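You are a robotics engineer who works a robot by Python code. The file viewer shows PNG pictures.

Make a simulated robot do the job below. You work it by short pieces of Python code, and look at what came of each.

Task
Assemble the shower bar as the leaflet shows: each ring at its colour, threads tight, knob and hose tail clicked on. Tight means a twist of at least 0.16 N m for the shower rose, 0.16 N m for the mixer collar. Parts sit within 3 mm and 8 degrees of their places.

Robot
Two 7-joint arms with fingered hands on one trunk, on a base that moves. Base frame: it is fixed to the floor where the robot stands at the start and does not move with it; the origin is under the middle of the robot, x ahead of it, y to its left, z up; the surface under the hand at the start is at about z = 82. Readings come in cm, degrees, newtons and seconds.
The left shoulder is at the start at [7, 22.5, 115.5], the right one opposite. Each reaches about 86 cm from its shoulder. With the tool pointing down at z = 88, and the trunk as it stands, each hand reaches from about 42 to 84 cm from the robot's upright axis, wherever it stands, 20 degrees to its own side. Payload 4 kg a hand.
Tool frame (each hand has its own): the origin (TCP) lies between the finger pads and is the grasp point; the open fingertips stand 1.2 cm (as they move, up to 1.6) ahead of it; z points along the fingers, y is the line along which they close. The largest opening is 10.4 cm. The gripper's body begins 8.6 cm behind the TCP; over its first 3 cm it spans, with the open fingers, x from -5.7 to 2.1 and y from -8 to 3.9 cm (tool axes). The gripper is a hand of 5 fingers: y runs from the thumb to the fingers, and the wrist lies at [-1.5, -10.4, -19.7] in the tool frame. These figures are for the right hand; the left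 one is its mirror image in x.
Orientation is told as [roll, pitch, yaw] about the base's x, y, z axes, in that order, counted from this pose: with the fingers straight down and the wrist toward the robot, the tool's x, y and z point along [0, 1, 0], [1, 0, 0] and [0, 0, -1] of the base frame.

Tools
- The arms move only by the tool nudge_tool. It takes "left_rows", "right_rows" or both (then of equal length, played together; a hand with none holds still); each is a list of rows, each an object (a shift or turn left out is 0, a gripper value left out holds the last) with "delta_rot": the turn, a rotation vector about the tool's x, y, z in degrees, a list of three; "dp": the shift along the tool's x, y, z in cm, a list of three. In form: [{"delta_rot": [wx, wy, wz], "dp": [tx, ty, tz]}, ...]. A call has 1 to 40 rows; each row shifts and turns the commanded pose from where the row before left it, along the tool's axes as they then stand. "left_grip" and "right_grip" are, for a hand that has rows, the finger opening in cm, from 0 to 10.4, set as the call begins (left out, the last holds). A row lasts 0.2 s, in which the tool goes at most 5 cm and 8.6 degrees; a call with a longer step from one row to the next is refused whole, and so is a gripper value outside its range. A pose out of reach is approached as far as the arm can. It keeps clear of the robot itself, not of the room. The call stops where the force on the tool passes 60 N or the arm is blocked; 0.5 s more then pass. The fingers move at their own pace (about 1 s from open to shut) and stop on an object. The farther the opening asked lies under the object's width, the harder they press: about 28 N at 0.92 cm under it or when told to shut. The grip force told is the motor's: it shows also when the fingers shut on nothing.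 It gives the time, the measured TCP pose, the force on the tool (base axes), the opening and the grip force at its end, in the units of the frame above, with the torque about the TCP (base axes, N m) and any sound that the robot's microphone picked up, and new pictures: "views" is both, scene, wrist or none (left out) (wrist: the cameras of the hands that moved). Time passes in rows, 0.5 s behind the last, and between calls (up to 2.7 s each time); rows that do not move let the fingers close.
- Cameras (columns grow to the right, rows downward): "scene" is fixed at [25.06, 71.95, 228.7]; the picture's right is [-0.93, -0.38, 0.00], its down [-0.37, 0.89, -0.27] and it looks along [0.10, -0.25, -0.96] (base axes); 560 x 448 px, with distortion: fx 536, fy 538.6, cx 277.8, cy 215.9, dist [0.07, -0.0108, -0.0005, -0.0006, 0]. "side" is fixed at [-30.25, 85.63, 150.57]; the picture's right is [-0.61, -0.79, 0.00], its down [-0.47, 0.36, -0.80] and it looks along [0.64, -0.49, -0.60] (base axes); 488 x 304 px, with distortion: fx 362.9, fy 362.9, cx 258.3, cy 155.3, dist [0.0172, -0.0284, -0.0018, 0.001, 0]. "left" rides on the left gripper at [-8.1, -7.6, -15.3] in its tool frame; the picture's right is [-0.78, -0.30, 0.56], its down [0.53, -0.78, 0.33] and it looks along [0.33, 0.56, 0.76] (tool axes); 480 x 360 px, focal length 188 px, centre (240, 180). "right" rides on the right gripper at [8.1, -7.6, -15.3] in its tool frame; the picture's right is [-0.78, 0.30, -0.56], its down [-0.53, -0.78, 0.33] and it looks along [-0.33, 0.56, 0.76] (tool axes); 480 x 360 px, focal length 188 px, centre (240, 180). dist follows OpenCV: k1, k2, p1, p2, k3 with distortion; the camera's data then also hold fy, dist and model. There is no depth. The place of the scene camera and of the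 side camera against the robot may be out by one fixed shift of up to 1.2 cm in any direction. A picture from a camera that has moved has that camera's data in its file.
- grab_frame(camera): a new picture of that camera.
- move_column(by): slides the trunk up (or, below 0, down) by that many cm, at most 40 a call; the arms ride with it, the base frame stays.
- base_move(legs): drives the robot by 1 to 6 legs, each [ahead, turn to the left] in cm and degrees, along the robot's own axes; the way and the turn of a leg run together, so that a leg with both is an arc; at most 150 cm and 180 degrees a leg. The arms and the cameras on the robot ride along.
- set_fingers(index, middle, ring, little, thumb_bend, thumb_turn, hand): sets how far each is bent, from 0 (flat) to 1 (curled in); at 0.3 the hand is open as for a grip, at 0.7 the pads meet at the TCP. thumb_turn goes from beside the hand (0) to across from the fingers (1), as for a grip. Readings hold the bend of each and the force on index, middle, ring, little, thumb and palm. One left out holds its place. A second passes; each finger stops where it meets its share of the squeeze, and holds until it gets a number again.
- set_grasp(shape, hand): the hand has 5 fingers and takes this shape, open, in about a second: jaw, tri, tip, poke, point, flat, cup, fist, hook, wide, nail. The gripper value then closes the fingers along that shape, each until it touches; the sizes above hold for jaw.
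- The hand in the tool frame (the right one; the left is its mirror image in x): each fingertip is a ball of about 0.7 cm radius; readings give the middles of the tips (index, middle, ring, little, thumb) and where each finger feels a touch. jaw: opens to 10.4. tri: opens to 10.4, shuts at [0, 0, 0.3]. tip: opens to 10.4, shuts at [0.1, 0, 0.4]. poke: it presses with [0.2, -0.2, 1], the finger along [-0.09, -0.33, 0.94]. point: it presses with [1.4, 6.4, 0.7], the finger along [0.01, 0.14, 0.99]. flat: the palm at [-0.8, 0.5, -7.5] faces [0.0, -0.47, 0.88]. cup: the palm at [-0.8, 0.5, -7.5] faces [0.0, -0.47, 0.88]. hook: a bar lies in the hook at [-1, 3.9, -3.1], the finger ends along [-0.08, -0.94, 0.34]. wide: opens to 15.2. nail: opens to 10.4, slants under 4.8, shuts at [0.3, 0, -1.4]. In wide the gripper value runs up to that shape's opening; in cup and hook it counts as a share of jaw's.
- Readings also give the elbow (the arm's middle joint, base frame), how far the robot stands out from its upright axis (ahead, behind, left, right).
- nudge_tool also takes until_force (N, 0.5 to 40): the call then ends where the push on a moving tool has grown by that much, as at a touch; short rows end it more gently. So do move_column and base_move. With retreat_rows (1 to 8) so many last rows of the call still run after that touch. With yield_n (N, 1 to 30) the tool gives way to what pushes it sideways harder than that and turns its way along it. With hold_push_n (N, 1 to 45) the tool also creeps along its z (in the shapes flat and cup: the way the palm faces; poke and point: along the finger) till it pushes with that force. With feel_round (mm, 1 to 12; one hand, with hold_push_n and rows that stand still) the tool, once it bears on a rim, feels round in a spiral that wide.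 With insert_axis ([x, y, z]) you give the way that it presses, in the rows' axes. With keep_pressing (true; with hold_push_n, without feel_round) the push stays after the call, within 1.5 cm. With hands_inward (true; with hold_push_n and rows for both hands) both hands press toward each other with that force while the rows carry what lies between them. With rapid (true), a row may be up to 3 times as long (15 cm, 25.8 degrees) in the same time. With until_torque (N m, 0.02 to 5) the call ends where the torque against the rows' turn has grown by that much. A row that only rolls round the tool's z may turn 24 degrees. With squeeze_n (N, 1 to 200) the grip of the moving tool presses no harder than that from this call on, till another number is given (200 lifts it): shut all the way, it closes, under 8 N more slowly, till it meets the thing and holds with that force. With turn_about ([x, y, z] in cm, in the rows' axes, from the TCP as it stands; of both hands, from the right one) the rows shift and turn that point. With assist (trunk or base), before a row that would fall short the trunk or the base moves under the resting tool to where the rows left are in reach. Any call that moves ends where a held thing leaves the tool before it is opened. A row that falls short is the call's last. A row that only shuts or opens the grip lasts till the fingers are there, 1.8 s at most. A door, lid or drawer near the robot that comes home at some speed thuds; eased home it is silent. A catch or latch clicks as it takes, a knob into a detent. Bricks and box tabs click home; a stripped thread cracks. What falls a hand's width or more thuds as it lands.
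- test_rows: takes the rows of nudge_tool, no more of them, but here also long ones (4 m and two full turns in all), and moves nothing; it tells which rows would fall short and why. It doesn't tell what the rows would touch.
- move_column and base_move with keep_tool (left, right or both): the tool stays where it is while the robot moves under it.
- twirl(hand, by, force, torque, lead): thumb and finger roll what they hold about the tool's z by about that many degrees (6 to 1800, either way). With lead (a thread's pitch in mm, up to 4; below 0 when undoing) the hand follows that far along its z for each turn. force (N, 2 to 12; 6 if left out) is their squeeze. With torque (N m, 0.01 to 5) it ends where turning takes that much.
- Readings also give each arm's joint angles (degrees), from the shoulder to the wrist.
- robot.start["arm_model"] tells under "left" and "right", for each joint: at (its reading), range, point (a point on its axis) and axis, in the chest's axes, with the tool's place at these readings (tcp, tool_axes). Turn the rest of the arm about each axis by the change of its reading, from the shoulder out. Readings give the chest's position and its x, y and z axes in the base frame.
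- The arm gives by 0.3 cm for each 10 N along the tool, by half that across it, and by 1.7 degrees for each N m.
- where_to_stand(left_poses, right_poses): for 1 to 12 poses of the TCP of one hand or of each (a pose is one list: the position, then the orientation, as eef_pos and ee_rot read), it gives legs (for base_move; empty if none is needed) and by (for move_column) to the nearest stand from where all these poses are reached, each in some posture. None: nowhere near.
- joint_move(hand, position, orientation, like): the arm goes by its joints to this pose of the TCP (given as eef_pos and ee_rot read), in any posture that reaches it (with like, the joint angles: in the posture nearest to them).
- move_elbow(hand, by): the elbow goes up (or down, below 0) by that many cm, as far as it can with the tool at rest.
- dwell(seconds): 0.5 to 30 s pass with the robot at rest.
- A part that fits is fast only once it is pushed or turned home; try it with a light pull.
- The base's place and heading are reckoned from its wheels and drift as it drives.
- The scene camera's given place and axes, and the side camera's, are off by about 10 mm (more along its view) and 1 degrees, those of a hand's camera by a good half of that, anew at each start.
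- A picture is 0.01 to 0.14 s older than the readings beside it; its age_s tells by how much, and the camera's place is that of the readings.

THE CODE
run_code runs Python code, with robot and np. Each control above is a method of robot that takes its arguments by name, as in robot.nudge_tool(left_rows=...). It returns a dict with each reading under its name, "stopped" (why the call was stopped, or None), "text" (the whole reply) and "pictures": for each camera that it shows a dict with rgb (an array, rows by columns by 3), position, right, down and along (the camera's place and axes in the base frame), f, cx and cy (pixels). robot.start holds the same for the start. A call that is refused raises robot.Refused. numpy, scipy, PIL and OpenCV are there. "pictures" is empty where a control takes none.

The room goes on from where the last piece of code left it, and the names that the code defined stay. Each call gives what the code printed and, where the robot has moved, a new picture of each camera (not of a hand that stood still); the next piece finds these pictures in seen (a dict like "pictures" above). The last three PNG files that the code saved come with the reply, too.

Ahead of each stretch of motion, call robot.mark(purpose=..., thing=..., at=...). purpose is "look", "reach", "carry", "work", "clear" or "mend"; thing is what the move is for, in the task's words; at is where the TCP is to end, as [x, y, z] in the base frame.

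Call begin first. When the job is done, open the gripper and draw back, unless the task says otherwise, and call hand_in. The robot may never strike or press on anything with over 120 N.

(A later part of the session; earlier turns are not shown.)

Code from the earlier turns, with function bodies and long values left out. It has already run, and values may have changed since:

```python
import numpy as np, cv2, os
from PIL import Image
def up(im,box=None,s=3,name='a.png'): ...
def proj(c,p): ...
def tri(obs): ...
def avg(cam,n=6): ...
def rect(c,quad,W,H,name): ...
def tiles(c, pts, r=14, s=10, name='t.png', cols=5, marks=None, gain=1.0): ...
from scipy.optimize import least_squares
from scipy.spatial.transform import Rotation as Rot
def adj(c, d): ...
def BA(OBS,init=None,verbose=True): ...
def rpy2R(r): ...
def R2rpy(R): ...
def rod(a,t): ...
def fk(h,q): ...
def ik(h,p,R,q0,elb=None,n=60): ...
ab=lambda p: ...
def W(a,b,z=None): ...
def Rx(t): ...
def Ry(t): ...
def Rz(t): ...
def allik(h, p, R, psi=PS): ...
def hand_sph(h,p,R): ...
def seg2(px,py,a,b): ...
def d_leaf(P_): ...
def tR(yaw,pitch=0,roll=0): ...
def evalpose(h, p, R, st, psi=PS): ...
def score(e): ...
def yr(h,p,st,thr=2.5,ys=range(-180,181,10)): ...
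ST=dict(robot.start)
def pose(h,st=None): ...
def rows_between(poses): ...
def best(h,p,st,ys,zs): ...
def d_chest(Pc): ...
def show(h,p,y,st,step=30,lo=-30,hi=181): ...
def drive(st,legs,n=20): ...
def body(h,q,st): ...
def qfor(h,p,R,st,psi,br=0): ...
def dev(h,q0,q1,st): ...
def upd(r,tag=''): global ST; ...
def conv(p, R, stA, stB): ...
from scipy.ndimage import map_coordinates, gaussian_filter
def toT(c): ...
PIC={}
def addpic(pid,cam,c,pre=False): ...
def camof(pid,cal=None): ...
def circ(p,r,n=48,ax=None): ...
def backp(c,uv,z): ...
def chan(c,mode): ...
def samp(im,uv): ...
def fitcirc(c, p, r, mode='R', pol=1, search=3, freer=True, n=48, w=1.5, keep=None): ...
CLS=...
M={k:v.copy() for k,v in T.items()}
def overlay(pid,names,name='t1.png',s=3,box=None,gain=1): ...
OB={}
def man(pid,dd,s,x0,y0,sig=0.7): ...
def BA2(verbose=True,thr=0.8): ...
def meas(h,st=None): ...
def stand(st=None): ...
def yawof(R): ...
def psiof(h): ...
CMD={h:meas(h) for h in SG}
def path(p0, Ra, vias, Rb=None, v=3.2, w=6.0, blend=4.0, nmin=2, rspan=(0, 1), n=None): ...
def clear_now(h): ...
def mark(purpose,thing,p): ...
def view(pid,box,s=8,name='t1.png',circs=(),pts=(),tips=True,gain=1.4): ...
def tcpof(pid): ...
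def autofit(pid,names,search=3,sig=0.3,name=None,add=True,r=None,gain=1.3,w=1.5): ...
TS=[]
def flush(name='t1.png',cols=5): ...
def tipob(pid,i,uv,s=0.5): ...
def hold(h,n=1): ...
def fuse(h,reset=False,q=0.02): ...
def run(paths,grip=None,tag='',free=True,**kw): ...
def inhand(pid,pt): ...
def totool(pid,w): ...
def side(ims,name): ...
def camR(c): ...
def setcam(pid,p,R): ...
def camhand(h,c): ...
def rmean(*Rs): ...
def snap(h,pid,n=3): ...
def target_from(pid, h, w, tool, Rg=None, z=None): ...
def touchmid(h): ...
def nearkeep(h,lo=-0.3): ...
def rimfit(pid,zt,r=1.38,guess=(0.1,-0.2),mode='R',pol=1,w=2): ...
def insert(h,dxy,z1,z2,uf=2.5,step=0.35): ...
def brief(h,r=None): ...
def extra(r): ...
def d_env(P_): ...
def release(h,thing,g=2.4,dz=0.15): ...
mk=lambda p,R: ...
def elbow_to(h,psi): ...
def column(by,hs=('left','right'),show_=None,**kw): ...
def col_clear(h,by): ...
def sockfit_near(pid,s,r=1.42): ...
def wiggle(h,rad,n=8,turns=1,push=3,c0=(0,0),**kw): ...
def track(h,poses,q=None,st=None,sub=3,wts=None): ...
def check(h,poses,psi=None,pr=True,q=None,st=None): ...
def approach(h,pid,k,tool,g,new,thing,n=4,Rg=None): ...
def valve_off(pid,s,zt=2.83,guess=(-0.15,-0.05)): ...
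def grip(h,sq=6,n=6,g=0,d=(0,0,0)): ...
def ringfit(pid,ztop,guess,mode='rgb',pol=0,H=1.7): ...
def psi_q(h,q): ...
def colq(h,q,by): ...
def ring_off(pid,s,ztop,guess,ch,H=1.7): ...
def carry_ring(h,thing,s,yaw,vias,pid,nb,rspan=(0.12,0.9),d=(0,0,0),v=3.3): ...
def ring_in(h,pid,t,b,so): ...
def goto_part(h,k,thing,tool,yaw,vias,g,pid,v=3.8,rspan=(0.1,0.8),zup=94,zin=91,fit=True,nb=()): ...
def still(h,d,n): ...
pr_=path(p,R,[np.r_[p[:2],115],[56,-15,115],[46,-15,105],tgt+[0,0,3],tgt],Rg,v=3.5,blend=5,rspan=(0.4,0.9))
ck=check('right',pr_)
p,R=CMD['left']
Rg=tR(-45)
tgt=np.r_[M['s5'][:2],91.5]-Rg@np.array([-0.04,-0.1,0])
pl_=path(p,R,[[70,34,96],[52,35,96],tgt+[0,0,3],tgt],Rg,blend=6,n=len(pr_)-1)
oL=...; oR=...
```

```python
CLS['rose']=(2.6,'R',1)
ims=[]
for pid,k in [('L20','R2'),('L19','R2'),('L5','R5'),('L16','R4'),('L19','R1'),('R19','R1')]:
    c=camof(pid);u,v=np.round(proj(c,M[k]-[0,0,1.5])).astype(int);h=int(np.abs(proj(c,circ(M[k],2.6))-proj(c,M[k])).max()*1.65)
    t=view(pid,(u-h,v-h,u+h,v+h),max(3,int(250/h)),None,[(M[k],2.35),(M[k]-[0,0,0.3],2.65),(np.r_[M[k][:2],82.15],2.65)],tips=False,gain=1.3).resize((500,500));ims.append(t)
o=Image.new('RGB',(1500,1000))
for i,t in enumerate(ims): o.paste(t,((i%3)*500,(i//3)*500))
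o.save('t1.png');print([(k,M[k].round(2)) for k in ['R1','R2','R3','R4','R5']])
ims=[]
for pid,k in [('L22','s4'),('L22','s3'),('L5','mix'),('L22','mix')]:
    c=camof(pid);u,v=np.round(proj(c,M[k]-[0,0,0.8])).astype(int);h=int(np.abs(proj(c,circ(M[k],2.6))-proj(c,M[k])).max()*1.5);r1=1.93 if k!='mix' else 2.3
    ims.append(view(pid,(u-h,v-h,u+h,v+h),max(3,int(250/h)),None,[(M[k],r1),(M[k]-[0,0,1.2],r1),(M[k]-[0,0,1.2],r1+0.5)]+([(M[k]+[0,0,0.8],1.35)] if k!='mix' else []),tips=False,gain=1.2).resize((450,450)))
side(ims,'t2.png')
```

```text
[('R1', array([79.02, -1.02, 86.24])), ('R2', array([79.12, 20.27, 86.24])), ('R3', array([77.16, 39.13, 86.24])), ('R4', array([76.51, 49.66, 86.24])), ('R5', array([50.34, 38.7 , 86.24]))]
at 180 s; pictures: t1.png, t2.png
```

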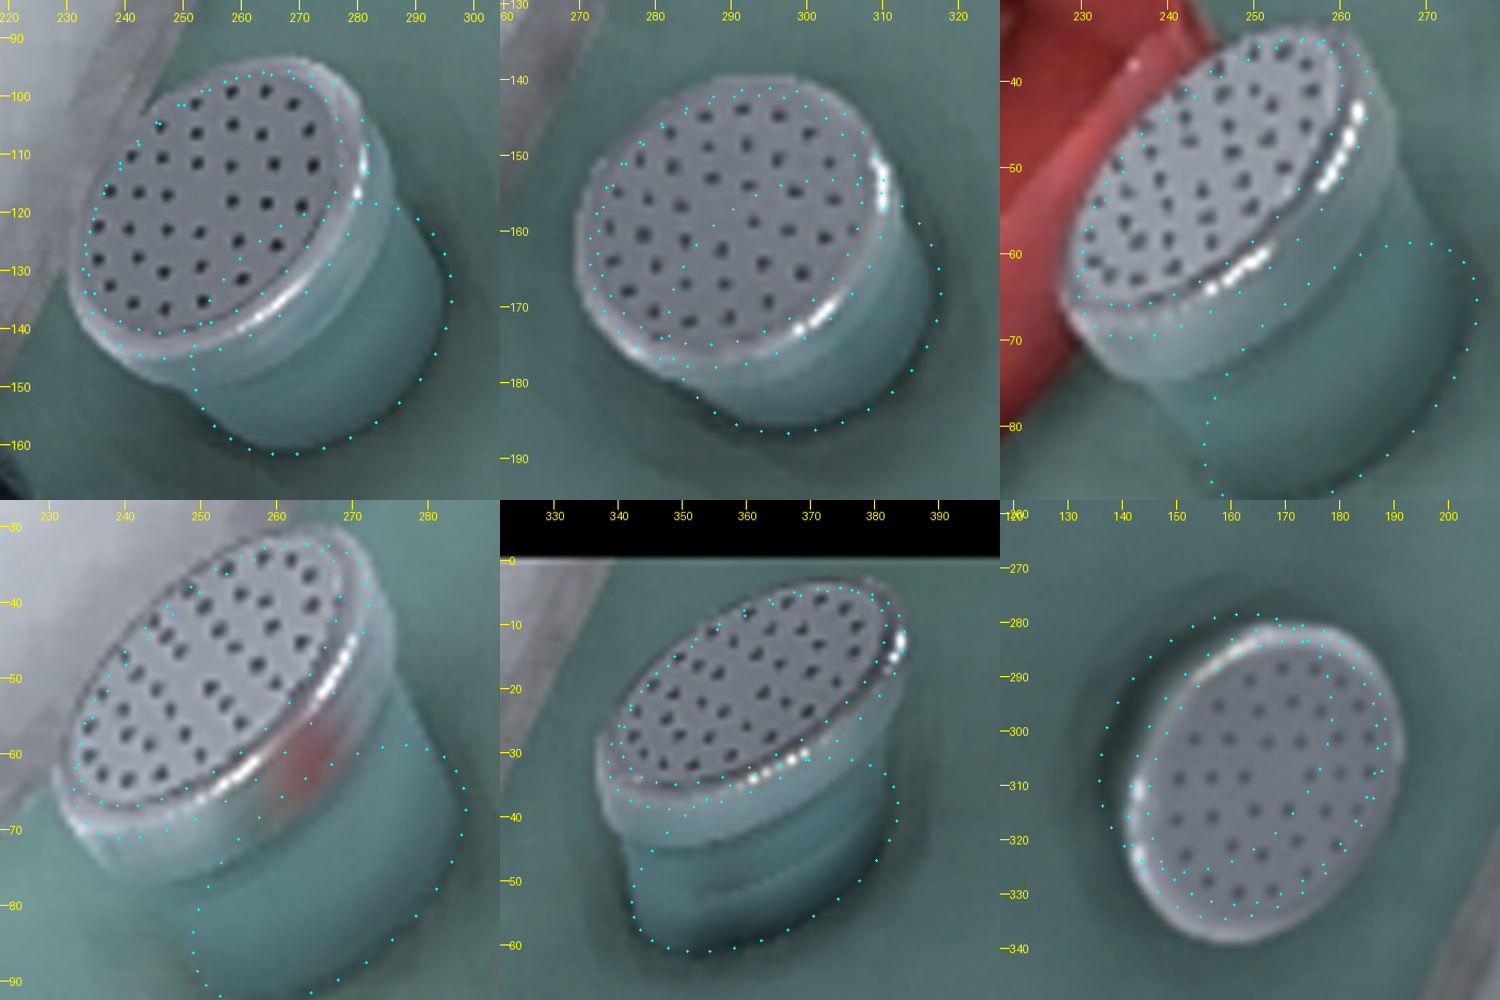

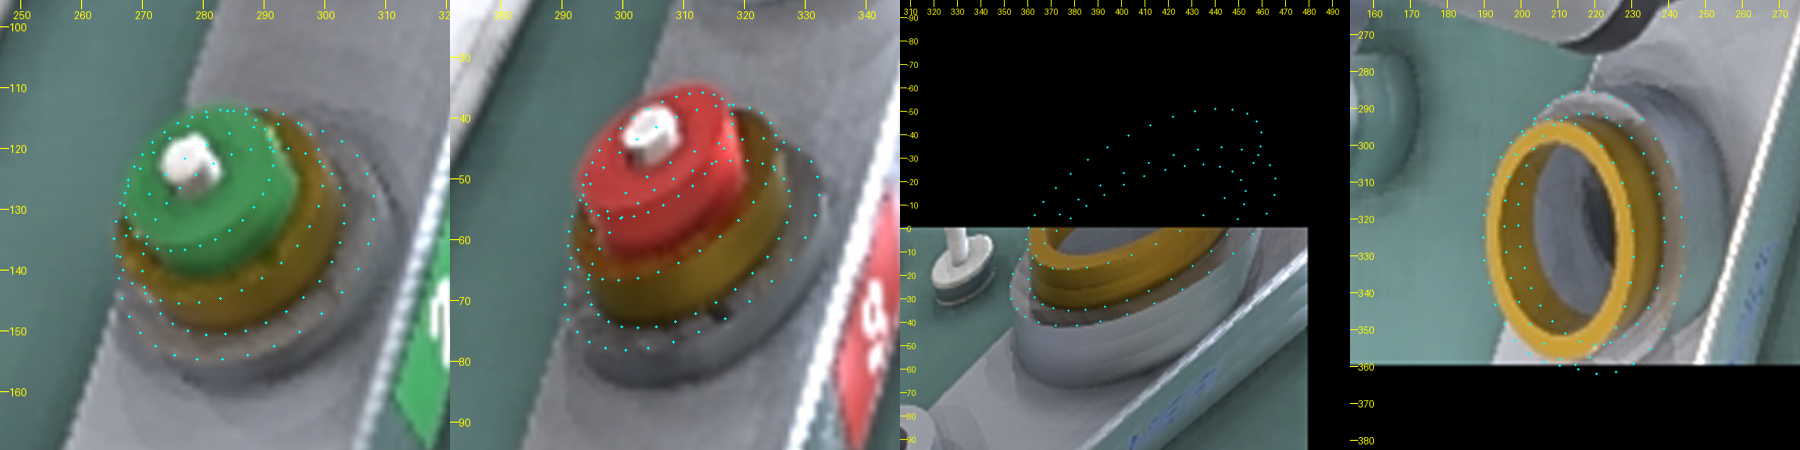

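```python
from scipy.ndimage import maximum_filter
def dots(c,ctr,rmax=2.25,sig=None,thr=0.3):
    uv=proj(c,ctr);el=proj(c,circ(ctr,rmax));scale=c['f']/((ctr-c['position'])@c['along']);sig=sig or max(0.7,0.09*scale)
    g=c['rgb'].astype(float).mean(2);L=gaussian_filter(g,sig*2.0)-gaussian_filter(g,sig)
    mask=np.zeros(g.shape,np.uint8);cv2.fillPoly(mask,[np.round(el).astype(np.int32)],1)
    pk=(L==maximum_filter(L,3))&(mask>0)&(L>0);pk[[0,-1]]=0;pk[:,[0,-1]]=0
    ys,xs=np.nonzero(pk);v=L[ys,xs];ref=np.median(np.sort(v)[-20:]);k=(v>thr*ref)&(v<3*ref);out=[]
    for y,x in zip(ys[k],xs[k]):
        dx=0.5*(L[y,x-1]-L[y,x+1])/(L[y,x-1]-2*L[y,x]+L[y,x+1]);dy=0.5*(L[y-1,x]-L[y+1,x])/(L[y-1,x]-2*L[y,x]+L[y+1,x]);out.append((x+dx,y+dy))
    return np.array(out)
import matplotlib;matplotlib.use('Agg');import matplotlib.pyplot as plt
fig,ax=plt.subplots(1,3,figsize=(15,5))
for a_,(pid,k) in zip(ax,[('L20','R2'),('R19','R1'),('L19','R2')]):
    c=camof(pid);ctr=np.r_[M[k][:2],86.35];d=dots(c,ctr);w=backp(c,d,86.35)-ctr;a_.plot(w[:,0],w[:,1],'o');a_.axis('equal');a_.grid()
    m=w[:,:2].mean(0);rr=np.linalg.norm(w[:,:2]-m,axis=1);print(len(d),m.round(2),np.sort(rr).round(2))
plt.savefig('t1.png')
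```

```text
Traceback (most recent call last):
  File "code88", line 12, in <module>
    import matplotlib;matplotlib.use('Agg');import matplotlib.pyplot as plt
    ^^^^^^^^^^^^^^^^^
ModuleNotFoundError: No module named 'matplotlib'
at 180 s; pictures: none, as the robot has not moved
```

```python
for (pid,k) in [('L20','R2'),('R19','R1'),('L19','R2')]:
    c=camof(pid);ctr=np.r_[M[k][:2],86.35];d=dots(c,ctr);w=backp(c,d,86.35)-ctr
    m=w[:,:2].mean(0);rr=np.linalg.norm(w[:,:2]-m,axis=1);an=np.degrees(np.arctan2(*(w[:,:2]-m).T[::-1]));print(len(d),m.round(2))
    for lo,hi in [(0,1),(1,1.6),(1.6,3)]:
        s=(rr>lo)&(rr<hi);o=np.argsort(an[s]);print('  ',s.sum(),rr[s].mean().round(3),rr[s].std().round(2),an[s][o].round())
```

```text
37 [ 0.05 -0.04]
   6 0.699 0.04 [-116.  -51.    7.   64.  119.  179.]
   12 1.35 0.04 [-179. -147. -116.  -85.  -54.  -24.    6.   34.   63.   92.  121.  151.]
   19 2.018 0.06 [-178. -157. -137. -125. -116.  -95.  -75.  -55.  -34.  -15.    5.   25.
   44.   63.   83.  103.  122.  142.  162.]
42 [-0.02  0.15]
   5 0.674 0.2 [-126.  -78.    6.   61.  156.]
   10 1.255 0.19 [-173. -140. -111.  -84.  -37.   15.   43.   75.  111.  150.]
   27 1.984 0.22 [-165. -144. -124. -105.  -87.  -69.  -60.  -52.  -35.  -35.  -17.  -10.
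    1.   19.   38.   58.   79.   92.  102.  116.  126.  138.  145.  149.
  157.  166.  172.]
36 [ 0.1 -0. ]
   6 0.707 0.01 [-176. -116.  -57.    4.   63.  126.]
   12 1.355 0.01 [-177. -147. -116.  -87.  -56.  -26.    4.   33.   64.   93.  123.  154.]
   18 2.003 0.01 [-176. -157. -137. -116.  -96.  -76.  -56.  -37.  -16.    4.   24.   44.
   64.   83.  104.  124.  144.  164.]
at 180 s; pictures: none, as the robot has not moved
```

```python
PAT=np.array([[r*np.cos(2*np.pi*i/n),r*np.sin(2*np.pi*i/n),0] for r,n in [(0.70,6),(1.35,12),(2.0,18)] for i in range(n)])
def rosefit(pid,ctr,free=False,search=0.6,show=True,c=None):
    c=c or camof(pid);ctr=np.array(ctr,float);scale=c['f']/((ctr-c['position'])@c['along']);sig=max(0.7,0.09*scale)
    g=c['rgb'].astype(float).mean(2);L=gaussian_filter(g,sig*2.0)-gaussian_filter(g,sig);L=np.clip(L,-6,6)
    gs=np.arange(-search,search+.01,0.07);dd=np.stack(np.meshgrid(gs,gs),-1).reshape(-1,2);best=(-1e9,)
    for ph in np.arange(0,60,3.):
        Pp=(PAT@Rz(np.radians(ph)).T+ctr)[None]+np.c_[dd,np.zeros(len(dd))][:,None];uv=proj(c,Pp);s=map_coordinates(L,[uv[...,1],uv[...,0]],order=1).sum(1);i=s.argmax()
        if s[i]>best[0]: best=(s[i],ph,dd[i])
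    x=np.array([ctr[0]+best[2][0],ctr[1]+best[2][1],ctr[2],best[1],0,0])
    d=dots(c,x[:3],2.3,thr=0.25)
    def model(x): return PAT@(Rot.from_rotvec(np.radians([x[4],x[5],0])).as_matrix()@Rz(np.radians(x[3]))).T+x[:3]
    for it in range(3):
        uv=proj(c,model(x));D_=np.linalg.norm(uv[:,None]-d[None],axis=2);j=D_.argmin(1);ok=D_.min(1)<0.2*scale
        idx=[0,1,3]+([2,4,5] if free is True else [4,5] if free=='tilt' else [2] if free=='z' else [])
        def f(y): xx=x.copy();xx[idx]=y;return (proj(c,model(xx))[ok]-d[j[ok]]).ravel()
        s=least_squares(f,x[idx],loss='cauchy',f_scale=0.25);x[idx]=s.x
    uv0=proj(c,x[:3]);rms=float(np.median(np.abs(f(s.x)))*1.5)
    if show:
        u,v=np.round(uv0).astype(int);h=int(3.3*scale);TS.append(view(pid,(u-h,v-h,u+h,v+h),max(3,int(150/h)+1),None,[(x[:3],2.5)],[q for q in proj(c,model(x))[ok]],tips=False,gain=1.2).resize((300,300)))
    print(pid,'rose',x[:3].round(2),'phase',round(x[3]%60,1),'tilt',x[4:].round(1),'n',ok.sum(),'rms',round(rms,2));return dict(p=x[:3].copy(),ph=x[3]%60,tilt=x[4:].copy(),uv=uv0,n=int(ok.sum()))
for pid,k in [('L20','R2'),('L19','R2'),('L19','R1'),('R19','R1'),('L5','R5'),('L4','R5'),('L0','R5'),('L16','R4'),('L19','R3')]:
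    f=rosefit(pid,np.r_[M[k][:2],86.35],free='z' if pid in('L20',) else False)
    if f['n']>=20: OB[(pid,k)]=(f['uv'],0.3)
flush();SD=BA2(verbose=False);print([(k,M[k].round(2),SD[k].round(2)) for k in ['R1','R2','R3','R4','R5']])
```

```text
L20 rose [79.18 20.29 86.37] phase 3.7 tilt [0. 0.] n 36 rms 0.06
L19 rose [79.22 20.26 86.35] phase 3.7 tilt [0. 0.] n 36 rms 0.07
L19 rose [79.15 -1.03 86.35] phase 27.0 tilt [0. 0.] n 36 rms 0.1
R19 rose [79.23 -1.08 86.35] phase 26.9 tilt [0. 0.] n 36 rms 0.06
L5 rose [50.51 38.73 86.35] phase 37.4 tilt [0. 0.] n 35 rms 0.12
L4 rose [50.49 38.73 86.35] phase 37.1 tilt [0. 0.] n 34 rms 0.14
L0 rose [50.37 38.73 86.35] phase 37.3 tilt [0. 0.] n 35 rms 0.12
L16 rose [76.6  49.69 86.35] phase 55.4 tilt [0. 0.] n 36 rms 0.08
L19 rose [77.23 39.21 86.35] phase 25.2 tilt [0. 0.] n 36 rms 0.06
[('R1', array([79.16, -1.05, 86.38]), array([0.06, 0.06, 0.07])), ('R2', array([79.18, 20.28, 86.38]), array([0.06, 0.06, 0.07])), ('R3', array([77.2 , 39.17, 86.38]), array([0.07, 0.07, 0.07])), ('R4', array([76.52, 49.7 , 86.38]), array([0.11, 0.07, 0.07])), ('R5', array([50.4 , 38.74, 86.38]), array([0.06, 0.05, 0.07]))]
at 180 s; pictures: t1.png
```

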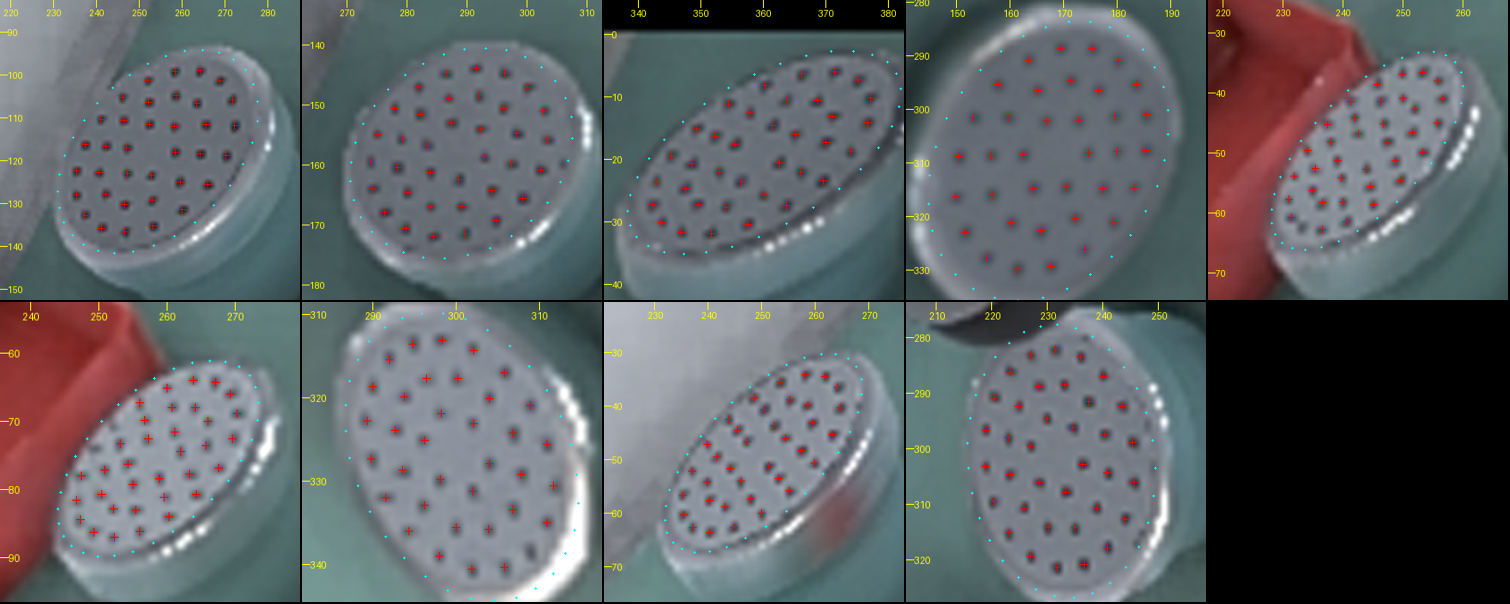

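```python
ZH=98.4
def plan_roses():
    p,R=CMD['right'];g=np.r_[M['R1'][:2],ZH]
    pr_=path(p,R,[np.r_[p[:2],94.5],[48,-13,106],[57,-8,114.5],[77,-2,114.5],g+[0,0,9],g],tR(86),v=3.8,blend=6,rspan=(0.1,0.6))
    p,R=CMD['left'];g=np.r_[M['R2'][:2],ZH]
    pl_=path(p,R,[np.r_[p[:2],95],[52,36,98],[72,34,ZH],g],tR(-72),blend=7,n=len(pr_)-1,rspan=(0.1,0.85));return pr_,pl_
pr_,pl_=plan_roses()
ck=check('right',pr_);print(psi_q('right',ck[3]),colq('right',ck[3],-12.5))
ck2=check('left',pl_);print(psi_q('left',ck2[3]),colq('left',ck2[3],-12.5))
st=stand();a,ra,_,_=body('right',ck[3],st);b,rb,_,_=body('left',ck2[3],st);print('hand-hand',(np.linalg.norm(a[:,None]-b[None],axis=2)-ra[:,None]-rb[None]).min())
show('right',np.r_[M['R1'][:2],85.9],86,st[:3]+(st[3]-12.5,),step=8,lo=96,hi=125)
```

```text
check right 21 rows; hand 2.2 arm 3.3 self 13.3 end q [ 65  33 -91  61 115 -46 -68] margin [88 56 26 12 49 63 84] | every row is in reach
92.0 (np.float64(2.2), np.float64(1.9))
check left 21 rows; hand 1.3 arm 5.8 self 7.2 end q [ 51   8 -42  43  71 -67 -69] margin [ 27  31 105  12  88  43 103] | every row is in reach
40.0 (np.float64(1.3), np.float64(5.8))
hand-hand 9.416958965510247
right [79.2 -1.  85.9] 86 (np.float64(18.17789000720588), np.float64(5.3279184383701494), 8.964240504714724, np.float64(130.18)) d 57.1 hand 2.2 q4 61
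   psi 96 arm 2.4 self 13.3 [ 67  33 -95] 51 | neg [119 -45 -69] pos [-61  45 111] [ 57 -28 119]
   psi 104 arm 3.3 self 13.3 [  72   33 -104] 42 | neg [128 -41 -72] pos [-52  41 108] [ 58 -28 121]
   psi 112 arm 3.3 self 13.2 [  76   31 -114] 33 | neg [138 -38 -77] pos [-42  38 103] [ 59 -27 122]
   psi 120 arm 3.3 self 13.0 [  80   30 -123] 24 | neg [150 -36 -83] pos [-30  36  97] [ 59 -26 124]
at 180 s; pictures: scene, side
```

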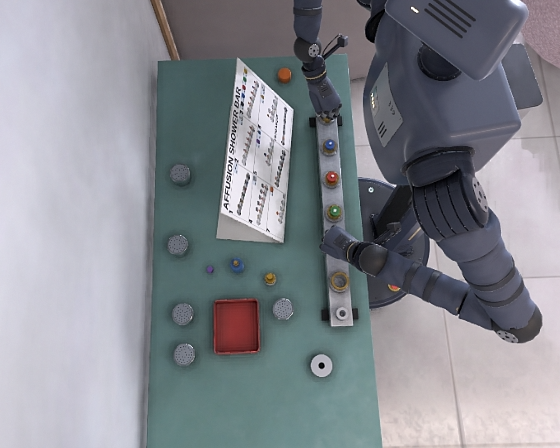

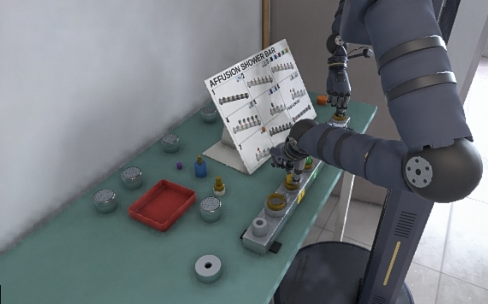

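```python
p,R=CMD['right'];g=np.r_[M['R1'][:2],ZH]
for v,rs in [([[48,-24,106],[58,-22,114.5],[76,-10,114.5],g+[0,0,9]],(0.1,0.6)),([[48,-24,106],[58,-22,114.5],[76,-10,114.5],g+[0,0,9]],(0.5,0.85)),([[46,-4,104],[56,2,114.5],[77,0,114.5],g+[0,0,9]],(0.1,0.6)),([[46,-4,104],[56,2,114.5],[77,0,114.5],g+[0,0,9]],(0.5,0.85)),([[47,-32,98],[68,-35,99],[78,-25,99]],(0.3,0.75)),([[47,-32,98],[68,-35,99],[78,-25,99]],(0.1,0.4))]:
    ps=path(p,R,[np.r_[p[:2],94.5]]+v+[g],tR(86),v=3.8,blend=6,rspan=rs);ck=check('right',ps,q=ST['right_joint angles']);print('    ',psi_q('right',ck[3]),colq('right',ck[3],-12.5))
```

```text
check right 23 rows; hand 2.2 arm 3.3 self 13.3 end q [ 65  33 -92  61 116 -46 -68] margin [90 51 26 18 46 57 77] | not tested
     93.0 (np.float64(2.2), np.float64(2.0))
check right 23 rows; hand 2.2 arm 3.3 self 13.3 end q [ 67  33 -95  61 119 -45 -69] margin [89 55 26 18 42 41 73] | not tested
     96.0 (np.float64(2.2), np.float64(2.4))
check right 22 rows; hand 2.2 arm 3.3 self 8.2 end q [ 62  33 -86  61 111 -48 -67] margin [92 56 26 10 53 60 84] | not tested
     88.0 (np.float64(2.2), np.float64(1.1))
check right 22 rows; hand 2.2 arm 3.3 self 11.8 end q [ 65  33 -91  61 115 -46 -68] margin [89 56 26 13 49 59 84] | not tested
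     93.0 (np.float64(2.2), np.float64(1.9))
check right 24 rows; hand 2.2 arm 3.3 self 13.3 end q [  74   32 -110   61  134  -39  -75] margin [96 55 26 22 23 48 48] | not tested
     108.0 (np.float64(2.2), np.float64(3.3))
check right 24 rows; hand 2.2 arm 3.3 self 13.2 end q [  75   32 -111   61  136  -39  -76] margin [95 54 26 22 21 58 55] | not tested
     110.0 (np.float64(2.2), np.float64(3.3))
at 180 s; pictures: none, as the robot has not moved
```

```python
mark('clear','black ring and yellow ring',CMD['right'][0]+[0,0,3])
def up_(h,dz): p,R=CMD[h];return [(p,R),(p+[0,0,dz/2],R),(p+[0,0,dz],R)]
r=run({'right':up_('right',0.15),'left':up_('left',0.15)},grip=4.0)
p,R=CMD['right'];g=np.r_[M['R1'][:2],ZH]-tR(86)@np.array([0.05,-0.05,0])
pr_=path(p,R,[np.r_[p[:2],94.5],[47,-32,98],[68,-35,99],[78,-25,99],g],tR(86),v=3.8,blend=6,rspan=(0.1,0.45));ck=check('right',pr_)
p,R=CMD['left'];g=np.r_[M['R2'][:2],ZH]-tR(-75)@np.array([-0.03,-0.05,0])
pl_=path(p,R,[np.r_[p[:2],95],[52,36,98],[74,34,ZH],g],tR(-75),blend=7,n=len(pr_)-1,rspan=(0.1,0.8));ck2=check('left',pl_)
if ck[2] and ck2[2]:
    mark('reach','shower roses',np.r_[M['R1'][:2],85.9])
    r=run({'right':pr_,'left':pl_},grip=7.2);snap('right','R33');snap('left','L23')
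    fR=rosefit('R33',M['R1']);fL=rosefit('L23',M['R2']);flush();print(totool('R33',fR['p']).round(2),totool('L23',fL['p']).round(2))
    print(clear_now('right'),col_clear('right',-12.5),clear_now('left'),col_clear('left',-12.5))
up(avg('scene',6)['rgb'],(310,95,360,265),7,'t2.png')
```

```text
right t181.6 p[ 35.7  -17.28  89.51] yaw 119.7 err[ 0.01  0.   -0.02][ 0.  -0.1 -0. ] F[-0.3  0.8  0. ] T[-0.01  0.    0.  ] gap 4.06 gf 0.1 ff[0.0, 0.1, 0.0, 0.0, 0.0, 0.1] q[  46   71 -121  116   89  -19  -87] psi 142.0 chest 142.68
left t181.6 p[35.15 22.67 89.58] yaw -44.7 err[-0.05  0.07 -0.06][0.  0.  0.1] F[-0.4  0.4  0.6] T[ 0.   -0.01  0.  ] gap 4.04 gf 0.0 ff[0.0, 0.1, 0.1, 0.1, 0.0, 0.0] q[-37  38 -26 122  24 -37 -21] psi 53.0 chest 142.68
check right 24 rows; hand 2.2 arm 3.2 self 13.2 end q [  75   32 -111   61  135  -39  -75] margin [95 54 26 22 21 58 54] | every row is in reach
check left 24 rows; hand 1.5 arm 5.2 self 7.1 end q [ 52   7 -43  40  72 -69 -73] margin [ 27  30 104  12  87  41  97] | every row is in reach
right t186.8 p[79.06 -0.67 98.39] yaw 86.4 err[-0.15  0.34 -0.01][0.  0.1 0.4] F[ 0.6 -0.2  0.7] T[ 0.   -0.02  0.01] gap 7.28 gf 0.1 ff[0.1, 0.0, 0.1, 0.0, 0.0, 0.0] q[  74   32 -110   61  134  -40  -75] psi 108.0 chest 142.65
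left t186.8 p[79.14 20.39 98.43] yaw -74.9 err[-0.08  0.15  0.03][-0.2 -0.1  0.1] F[ 0.5  0.4 -0.5] T[-0.01 -0.03 -0.01] gap 7.1 gf 0.0 ff[0.0, 0.0, 0.0, 0.0, 0.0, 0.0] q[ 52   7 -42  41  71 -69 -73] psi 40.0 chest 142.65
R33 rose [79.15 -1.04 86.38] phase 27.0 tilt [0. 0.] n 35 rms 0.09
L23 rose [79.25 20.27 86.38] phase 3.7 tilt [0. 0.] n 36 rms 0.07
[-0.09 -0.31 12.  ] [ 0.04  0.05 12.02]
(np.float64(2.2), np.float64(3.1)) (np.float64(5.0), np.float64(4.4)) (np.float64(1.5), np.float64(5.4)) (np.float64(6.2), np.float64(10.1))
at 187 s; pictures: scene, right, left, side, t1.png, t2.png
```

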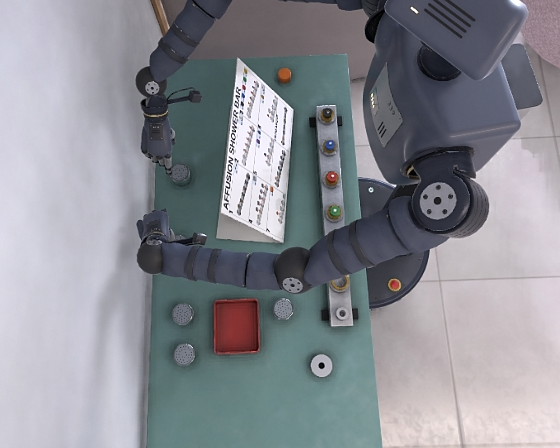

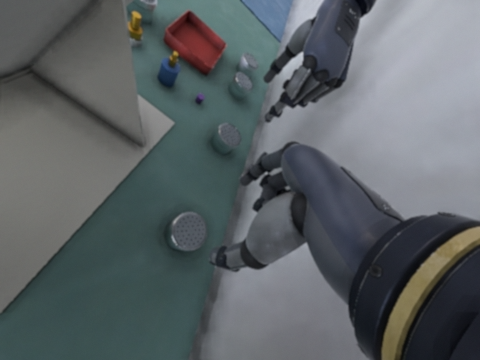

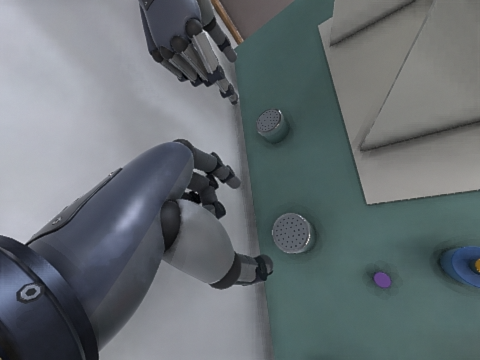

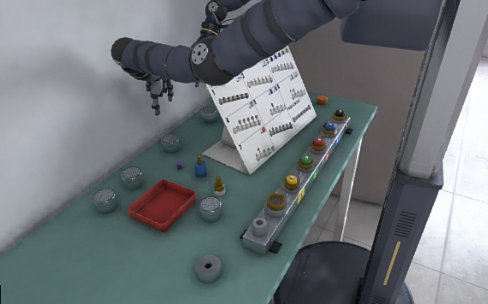

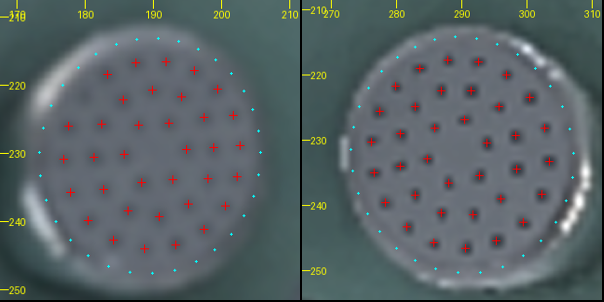

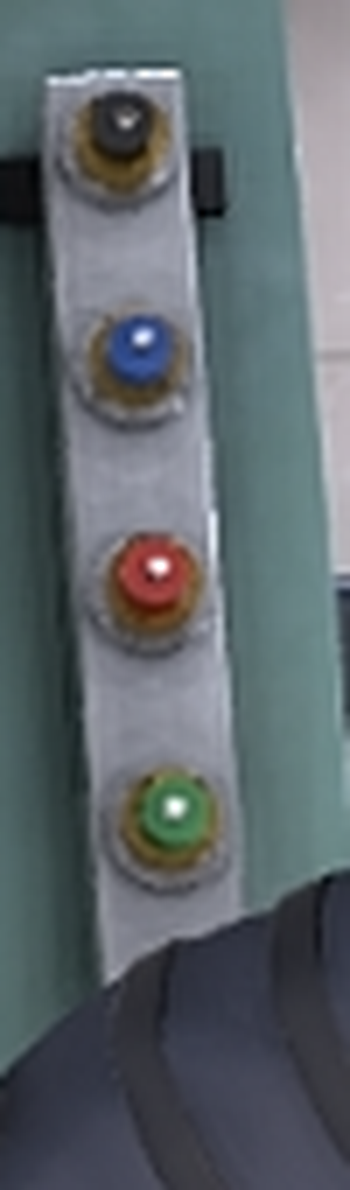

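```python
addpic('side2','side',avg('side',8));ims=[]
for s in ['s1','s2','s3','s4','s5']:
    u,v=np.round(proj(camof('side2'),M[s]+[0,0,0.4])).astype(int);ims.append(view('side2',(u-12,v-12,u+12,v+12),13,None,[(M[s]+[0,0,0.85],1.35)],[M[s]+[0,0,1.35]],tips=False,gain=1.2))
side(ims,'t2.png');PIC.pop('side2')
column(-12.5,show_='right',until_force=5);brief('left');fuse('left',q=0.05)
snap('right','R34');snap('left','L24')
fR=rosefit('R34',M['R1']);fL=rosefit('L24',M['R2']);flush();eR=totool('R34',fR['p']);eL=totool('L24',fL['p']);print(eR.round(2),eL.round(2),ST['right_fingertips'],ST['left_fingertips'])
```

```text
right t195.0 p[79.2  -0.8  85.94] yaw 86.4 err[ 0.1  -0.07  0.05][0.1 0.  0.1] F[-0.6  0.1  0. ] T[-0.01 -0.    0.02] gap 7.28 gf 0.0 ff[0.0, 0.0, 0.1, 0.0, 0.1, 0.0] q[  74   32 -110   61  135  -39  -75] psi 109.0 chest 130.22
left t195.0 p[79.19 20.19 86.04] yaw -74.9 err[ 0.03 -0.17  0.12][-0.  -0.1  0. ] F[-0.6  0.2  0.7] T[-0.02 -0.08  0.03] gap 7.1 gf 0.0 ff[0.0, 0.1, 0.0, 0.0, 0.0, 0.0] q[ 52   7 -43  41  72 -68 -73] psi 40.0 chest 130.22
R34 rose [79.25 -1.   86.38] phase 26.8 tilt [0. 0.] n 35 rms 0.11
L24 rose [79.25 20.22 86.38] phase 3.7 tilt [0. 0.] n 36 rms 0.11
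[-0.1  -0.26 -0.47] [ 0.04  0.04 -0.41] [[0.06, 4.27, 0.39], [-0.88, -0.44, -4.73], [-2.5, -0.72, -5.61], [-3.57, -0.83, -6.2], [0.01, -4.38, 0.38]] [[-0.05, 4.3, 0.42], [0.88, -0.46, -4.68], [2.54, -0.67, -5.53], [3.65, -0.78, -6.14], [-0.1, -4.24, 0.3]]
at 195 s; pictures: scene, right, left, side, t2.png, t1.png
```

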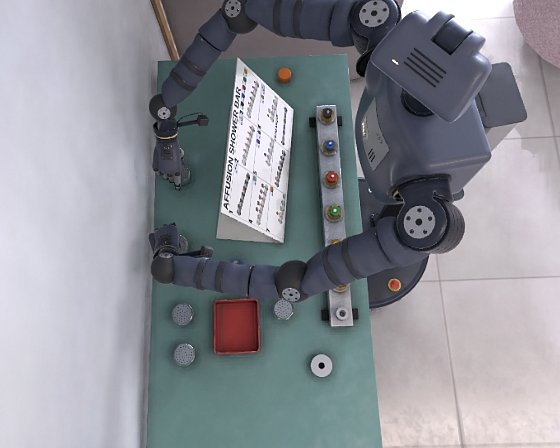

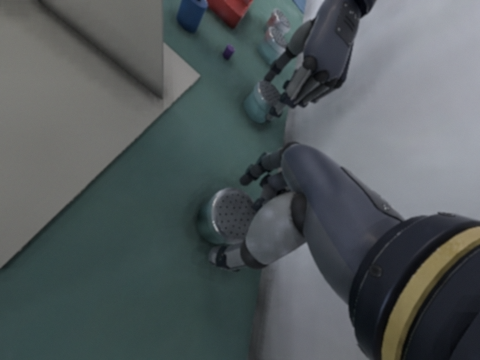

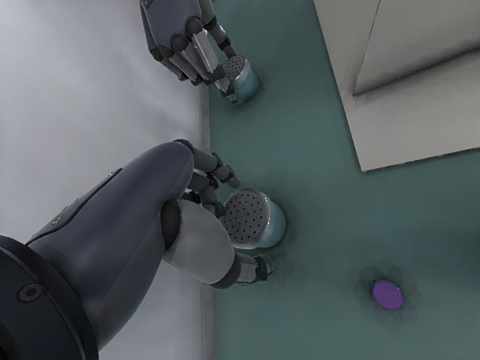

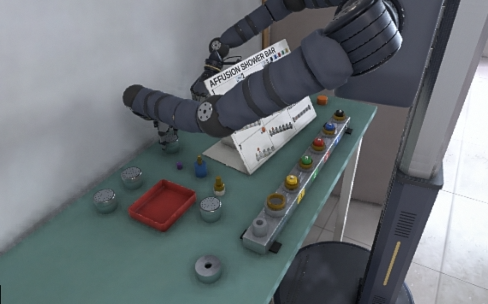

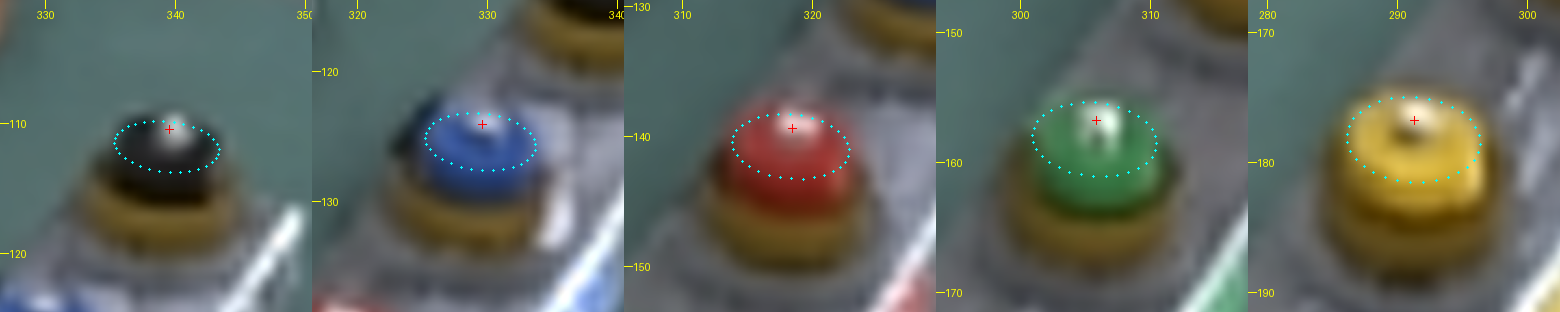

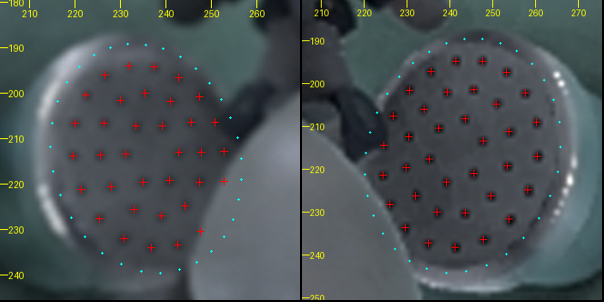

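```python
ST.pop('left_touch',None);ST.pop('right_touch',None)
r=run({'right':still('right',(-0.13,-0.2,0),7),'left':still('left',(0.08,0.08,0.05),7)},grip=0,squeeze_n=10)
tR_,tL_=touchmid('right'),touchmid('left');print(tR_,tL_)
if tR_ is not None and tL_ is not None:
    mark('carry','shower roses',M['s1']+[0,0,2.5])
    column(12.5,show_='right');brief('left');fuse('left',q=0.05)
    snap('right','R35');snap('left','L25')
    for pid in ['R35','L25']:
        f=rosefit(pid,inhand(pid,[0,0,-0.47]),free=True);print(totool(pid,f['p']).round(2))
    flush()
```

```text
right t196.9 p[79.31 -0.97 86.  ] yaw 86.4 err[0.04 0.01 0.08][0. 0. 0.] F[-0.1 -0.6 -0.6] T[ 0.02  0.04 -0.01] gap 4.8 gf 9.8 ff[9.4, 0.0, 0.0, 0.1, 9.7, 0.1] q[  74   32 -110   61  135  -40  -76] psi 109.0 chest 130.23
left t196.9 p[79.2  20.17 85.99] yaw -74.9 err[-0.07 -0.04  0.05][ 0.1 -0.   0. ] F[-0.7  0.3  0.1] T[0.02 0.02 0.  ] gap 4.89 gf 10.1 ff[8.9, 0.0, 0.0, 0.0, 9.5, 0.0] q[ 52   7 -43  40  72 -68 -73] psi 40.0 chest 130.23
     {'left_touch': [[-0.07, 2.84, 0.36], None, None, None, [-0.07, -2.7, 0.37]], 'right_touch': [[-0.09, 2.53, 0.54], None, None, None, [0.06, -2.86, 0.35]]}
[-0.015 -0.165  0.445] [-0.07   0.07   0.365]
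right t198.9 p[79.2  -1.01 98.22] yaw 86.4 err[-0.08 -0.04 -0.23][0. 0. 0.] F[ 0.4  0.4 -0.9] T[0.04 0.01 0.01] gap 4.77 gf 10.1 ff[9.1, 0.1, 0.0, 0.1, 9.2, 0.0] q[  74   32 -110   61  135  -40  -76] psi 109.0 chest 142.56
     {'left_touch': [[-0.06, 2.89, 0.46], None, None, None, [-0.06, -2.73, 0.42]], 'right_touch': [[0.11, 2.63, 0.45], None, None, None, [0.16, -2.9, 0.4]]}
left t198.9 p[79.22 20.23 98.38] yaw -74.9 err[-0.03  0.03 -0.08][-0.1  0.   0. ] F[ 0.4  0.1 -0.4] T[-0.04 -0.    0.  ] gap 4.88 gf 9.5 ff[9.0, 0.1, 0.0, 0.0, 9.2, 0.0] q[ 52   7 -43  40  72 -68 -73] psi 40.0 chest 142.56
R35 rose [79.15 -1.12 98.76] phase 26.7 tilt [-0.9 -0.1] n 34 rms 0.14
[ 0.11 -0.15 -0.43]
L25 rose [79.32 20.16 98.83] phase 3.5 tilt [-1.  -0.6] n 36 rms 0.09
[ 0.05  0.07 -0.46]
at 199 s; pictures: scene, right, left, side, t1.png
```

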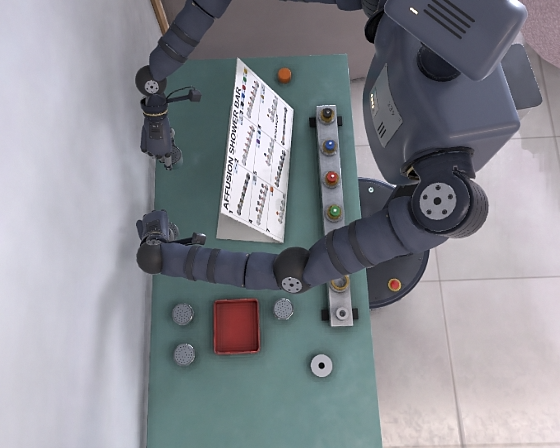

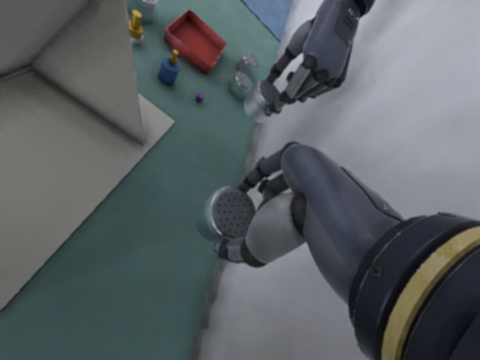

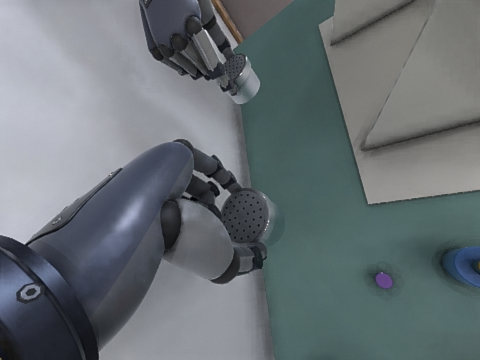

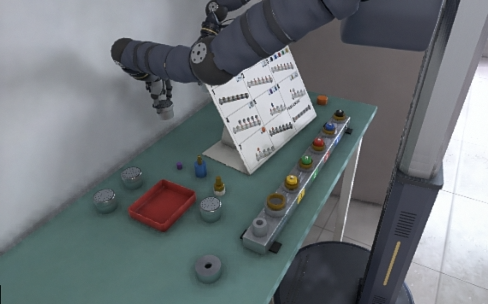

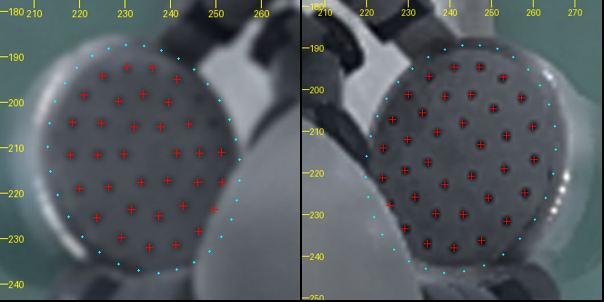

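```python
def turnpath(p,R,deg,about=None,step=6):
    n=int(np.ceil(abs(deg)/step));c=p if about is None else np.array(about);out=[]
    for i in range(n+1):
        Rr=Rz(np.radians(deg*i/n));out.append((c+Rr@(p-c),Rr@R))
    return out
p,R=CMD['right']
for yw in (120,140):
    Rg=tR(yw);tgt=np.r_[M['s1'][:2],92.5]-Rg@np.array([0.11,-0.15,0])
    pr_=path(p,R,[[78,-25,99],[68,-35,99],[47,-32,98],tgt+[0,0,3.5],tgt],Rg,v=3.4,blend=6,rspan=(0.55,0.93));ck=check('right',pr_)
    Q=track('right',turnpath(tgt,Rg,-90,step=15),ck[3]);print(Q.round().astype(int))
p,R=CMD['left'];Rg=tR(-30);tgt=np.r_[M['s5'][:2],92.5]-Rg@np.array([0.05,0.07,0])
pl_=path(p,R,[[74,34,98.4],[52,36,97.5],tgt+[0,0,3.8],tgt],Rg,blend=6,n=len(pr_)-1,rspan=(0.2,0.9));ck2=check('left',pl_)
Q=track('left',turnpath(tgt,Rg,-90,step=15),ck2[3]);print(Q.round().astype(int))
```

```text
check right 26 rows; hand 2.1 arm 3.0 self 13.2 end q [  48   76 -120  122   85  -23  -84] margin [96 54 27 18 22 58 54] | every row is in reach
[[  48   76 -120  122   85  -23  -84]
 [  44   79 -120  123   77  -12  -68]
 [  17   82  -95  124   35   -7  -20]
 [ -33   79  -46  125   -8   -9   27]
 [ -56   70  -23  126  -20  -14   42]
 [ -64   59  -14  128  -24  -19   47]
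 [ -67   47  -10  129  -26  -23   50]]
check right 26 rows; hand 2.1 arm 3.0 self 13.2 end q [  51   71 -118  121   85  -37  -94] margin [96 55 29 19 22 58 52] | every row is in reach
[[  51   71 -118  121   85  -37  -94]
 [  48   75 -118  122   85  -27  -87]
 [  44   78 -118  122   81  -16  -75]
 [  31   81 -109  123   53   -7  -40]
 [ -20   81  -59  125    3   -8   15]
 [ -51   74  -28  126  -17  -12   38]
 [ -62   63  -16  127  -22  -17   44]]
check left 26 rows; hand 1.4 arm 5.2 self 7.1 end q [-46  32 -20 130   9 -39  -5] margin [ 19  30 104   8  87  41  97] | every row is in reach
[[-46  32 -20 130   9 -39  -5]
 [-37  44 -27 129  20 -39 -13]
 [-26  52 -37 127  33 -38 -24]
 [-14  56 -47 125  47 -41 -40]
 [ -4  57 -53 123  59 -47 -56]
 [  3  54 -57 121  66 -56 -69]
 [  9  51 -61 118  70 -66 -81]]
at 199 s; pictures: scene, side
```

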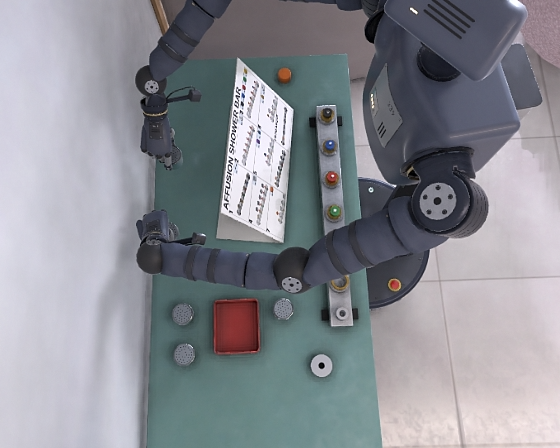

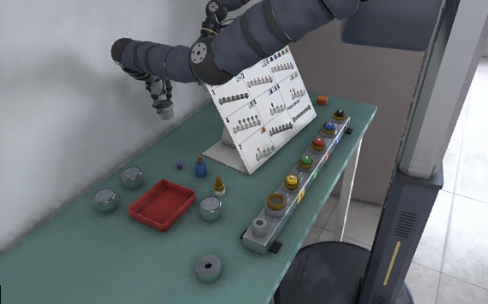

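```python
p,R=CMD['right'];Rg=tR(140);tgt=np.r_[M['s1'][:2],94]-Rg@np.array([0.11,-0.15,0])
pr_=path(p,R,[[78,-25,99],[68,-35,99],[47,-32,98],tgt+[0,0,2.5],tgt],Rg,v=3.4,blend=6,rspan=(0.55,0.95))
p,R=CMD['left'];Rg=tR(-30);tgt=np.r_[M['s5'][:2],94]-Rg@np.array([0.05,0.07,0])
pl_=path(p,R,[[74,34,98.4],[52,36,97.5],tgt+[0,0,2.5],tgt],Rg,blend=6,n=len(pr_)-1,rspan=(0.2,0.9))
r=run({'right':pr_,'left':pl_});snap('right','R36');snap('left','L26')
autofit('L26',['mix'],search=2.5)
for pid in ['R36','L26']:
    f=rosefit(pid,inhand(pid,[0,0,-0.45]),free=True);print(totool(pid,f['p']).round(2))
flush()
side([view('R36',(180,175,270,255),8,None,[(M['s1'],1.93),(M['s1']-[0,0,1.2],2.45)],tips=False,gain=1.3),view('L26',(210,175,300,255),8,None,[(M['s5'],1.93),(M['s5']-[0,0,1.2],2.45)],tips=False,gain=1.2)],'t2.png')
```

```text
right t204.3 p[ 35.58 -17.    93.98] yaw 139.6 err[-0.13  0.25 -0.02][-0.   0.1 -0.4] F[-0.7  0.6 -0.9] T[0.   0.   0.01] gap 4.76 gf 10.1 ff[9.1, 0.1, 0.2, 0.0, 9.1, 0.1] q[  50   73 -116  124   84  -39  -93] psi 126.0 chest 142.84
left t204.3 p[35.25 22.67 94.05] yaw -30.0 err[0.18 0.08 0.05][-0.  -0.2  0. ] F[-0.1  0.  -1. ] T[-0.03  0.01  0.02] gap 4.87 gf 10.1 ff[8.9, 0.0, 0.1, 0.1, 8.9, 0.0] q[-46  33 -20 132   8 -41  -4] psi 35.0 chest 142.84
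     {'left_touch': [[-0.01, 2.82, 0.39], None, None, None, [-0.01, -2.76, 0.4]], 'right_touch': [[0.07, 2.6, 0.53], None, None, None, [0.13, -2.94, 0.42]]}
L26 mix d [0.17 0.02] r 1.808 rms 0.15 n 37 uv [222.6 295.5]
R36 rose [ 35.63 -17.26  94.39] phase 20.3 tilt [ 0.2 -0.7] n 35 rms 0.1
[ 0.13 -0.16 -0.42]
L26 rose [35.29 22.68 94.44] phase 48.4 tilt [-0.3 -0.7] n 36 rms 0.07
[ 0.06  0.06 -0.42]
at 204 s; pictures: scene, right, left, side, t1.png, t2.png
```

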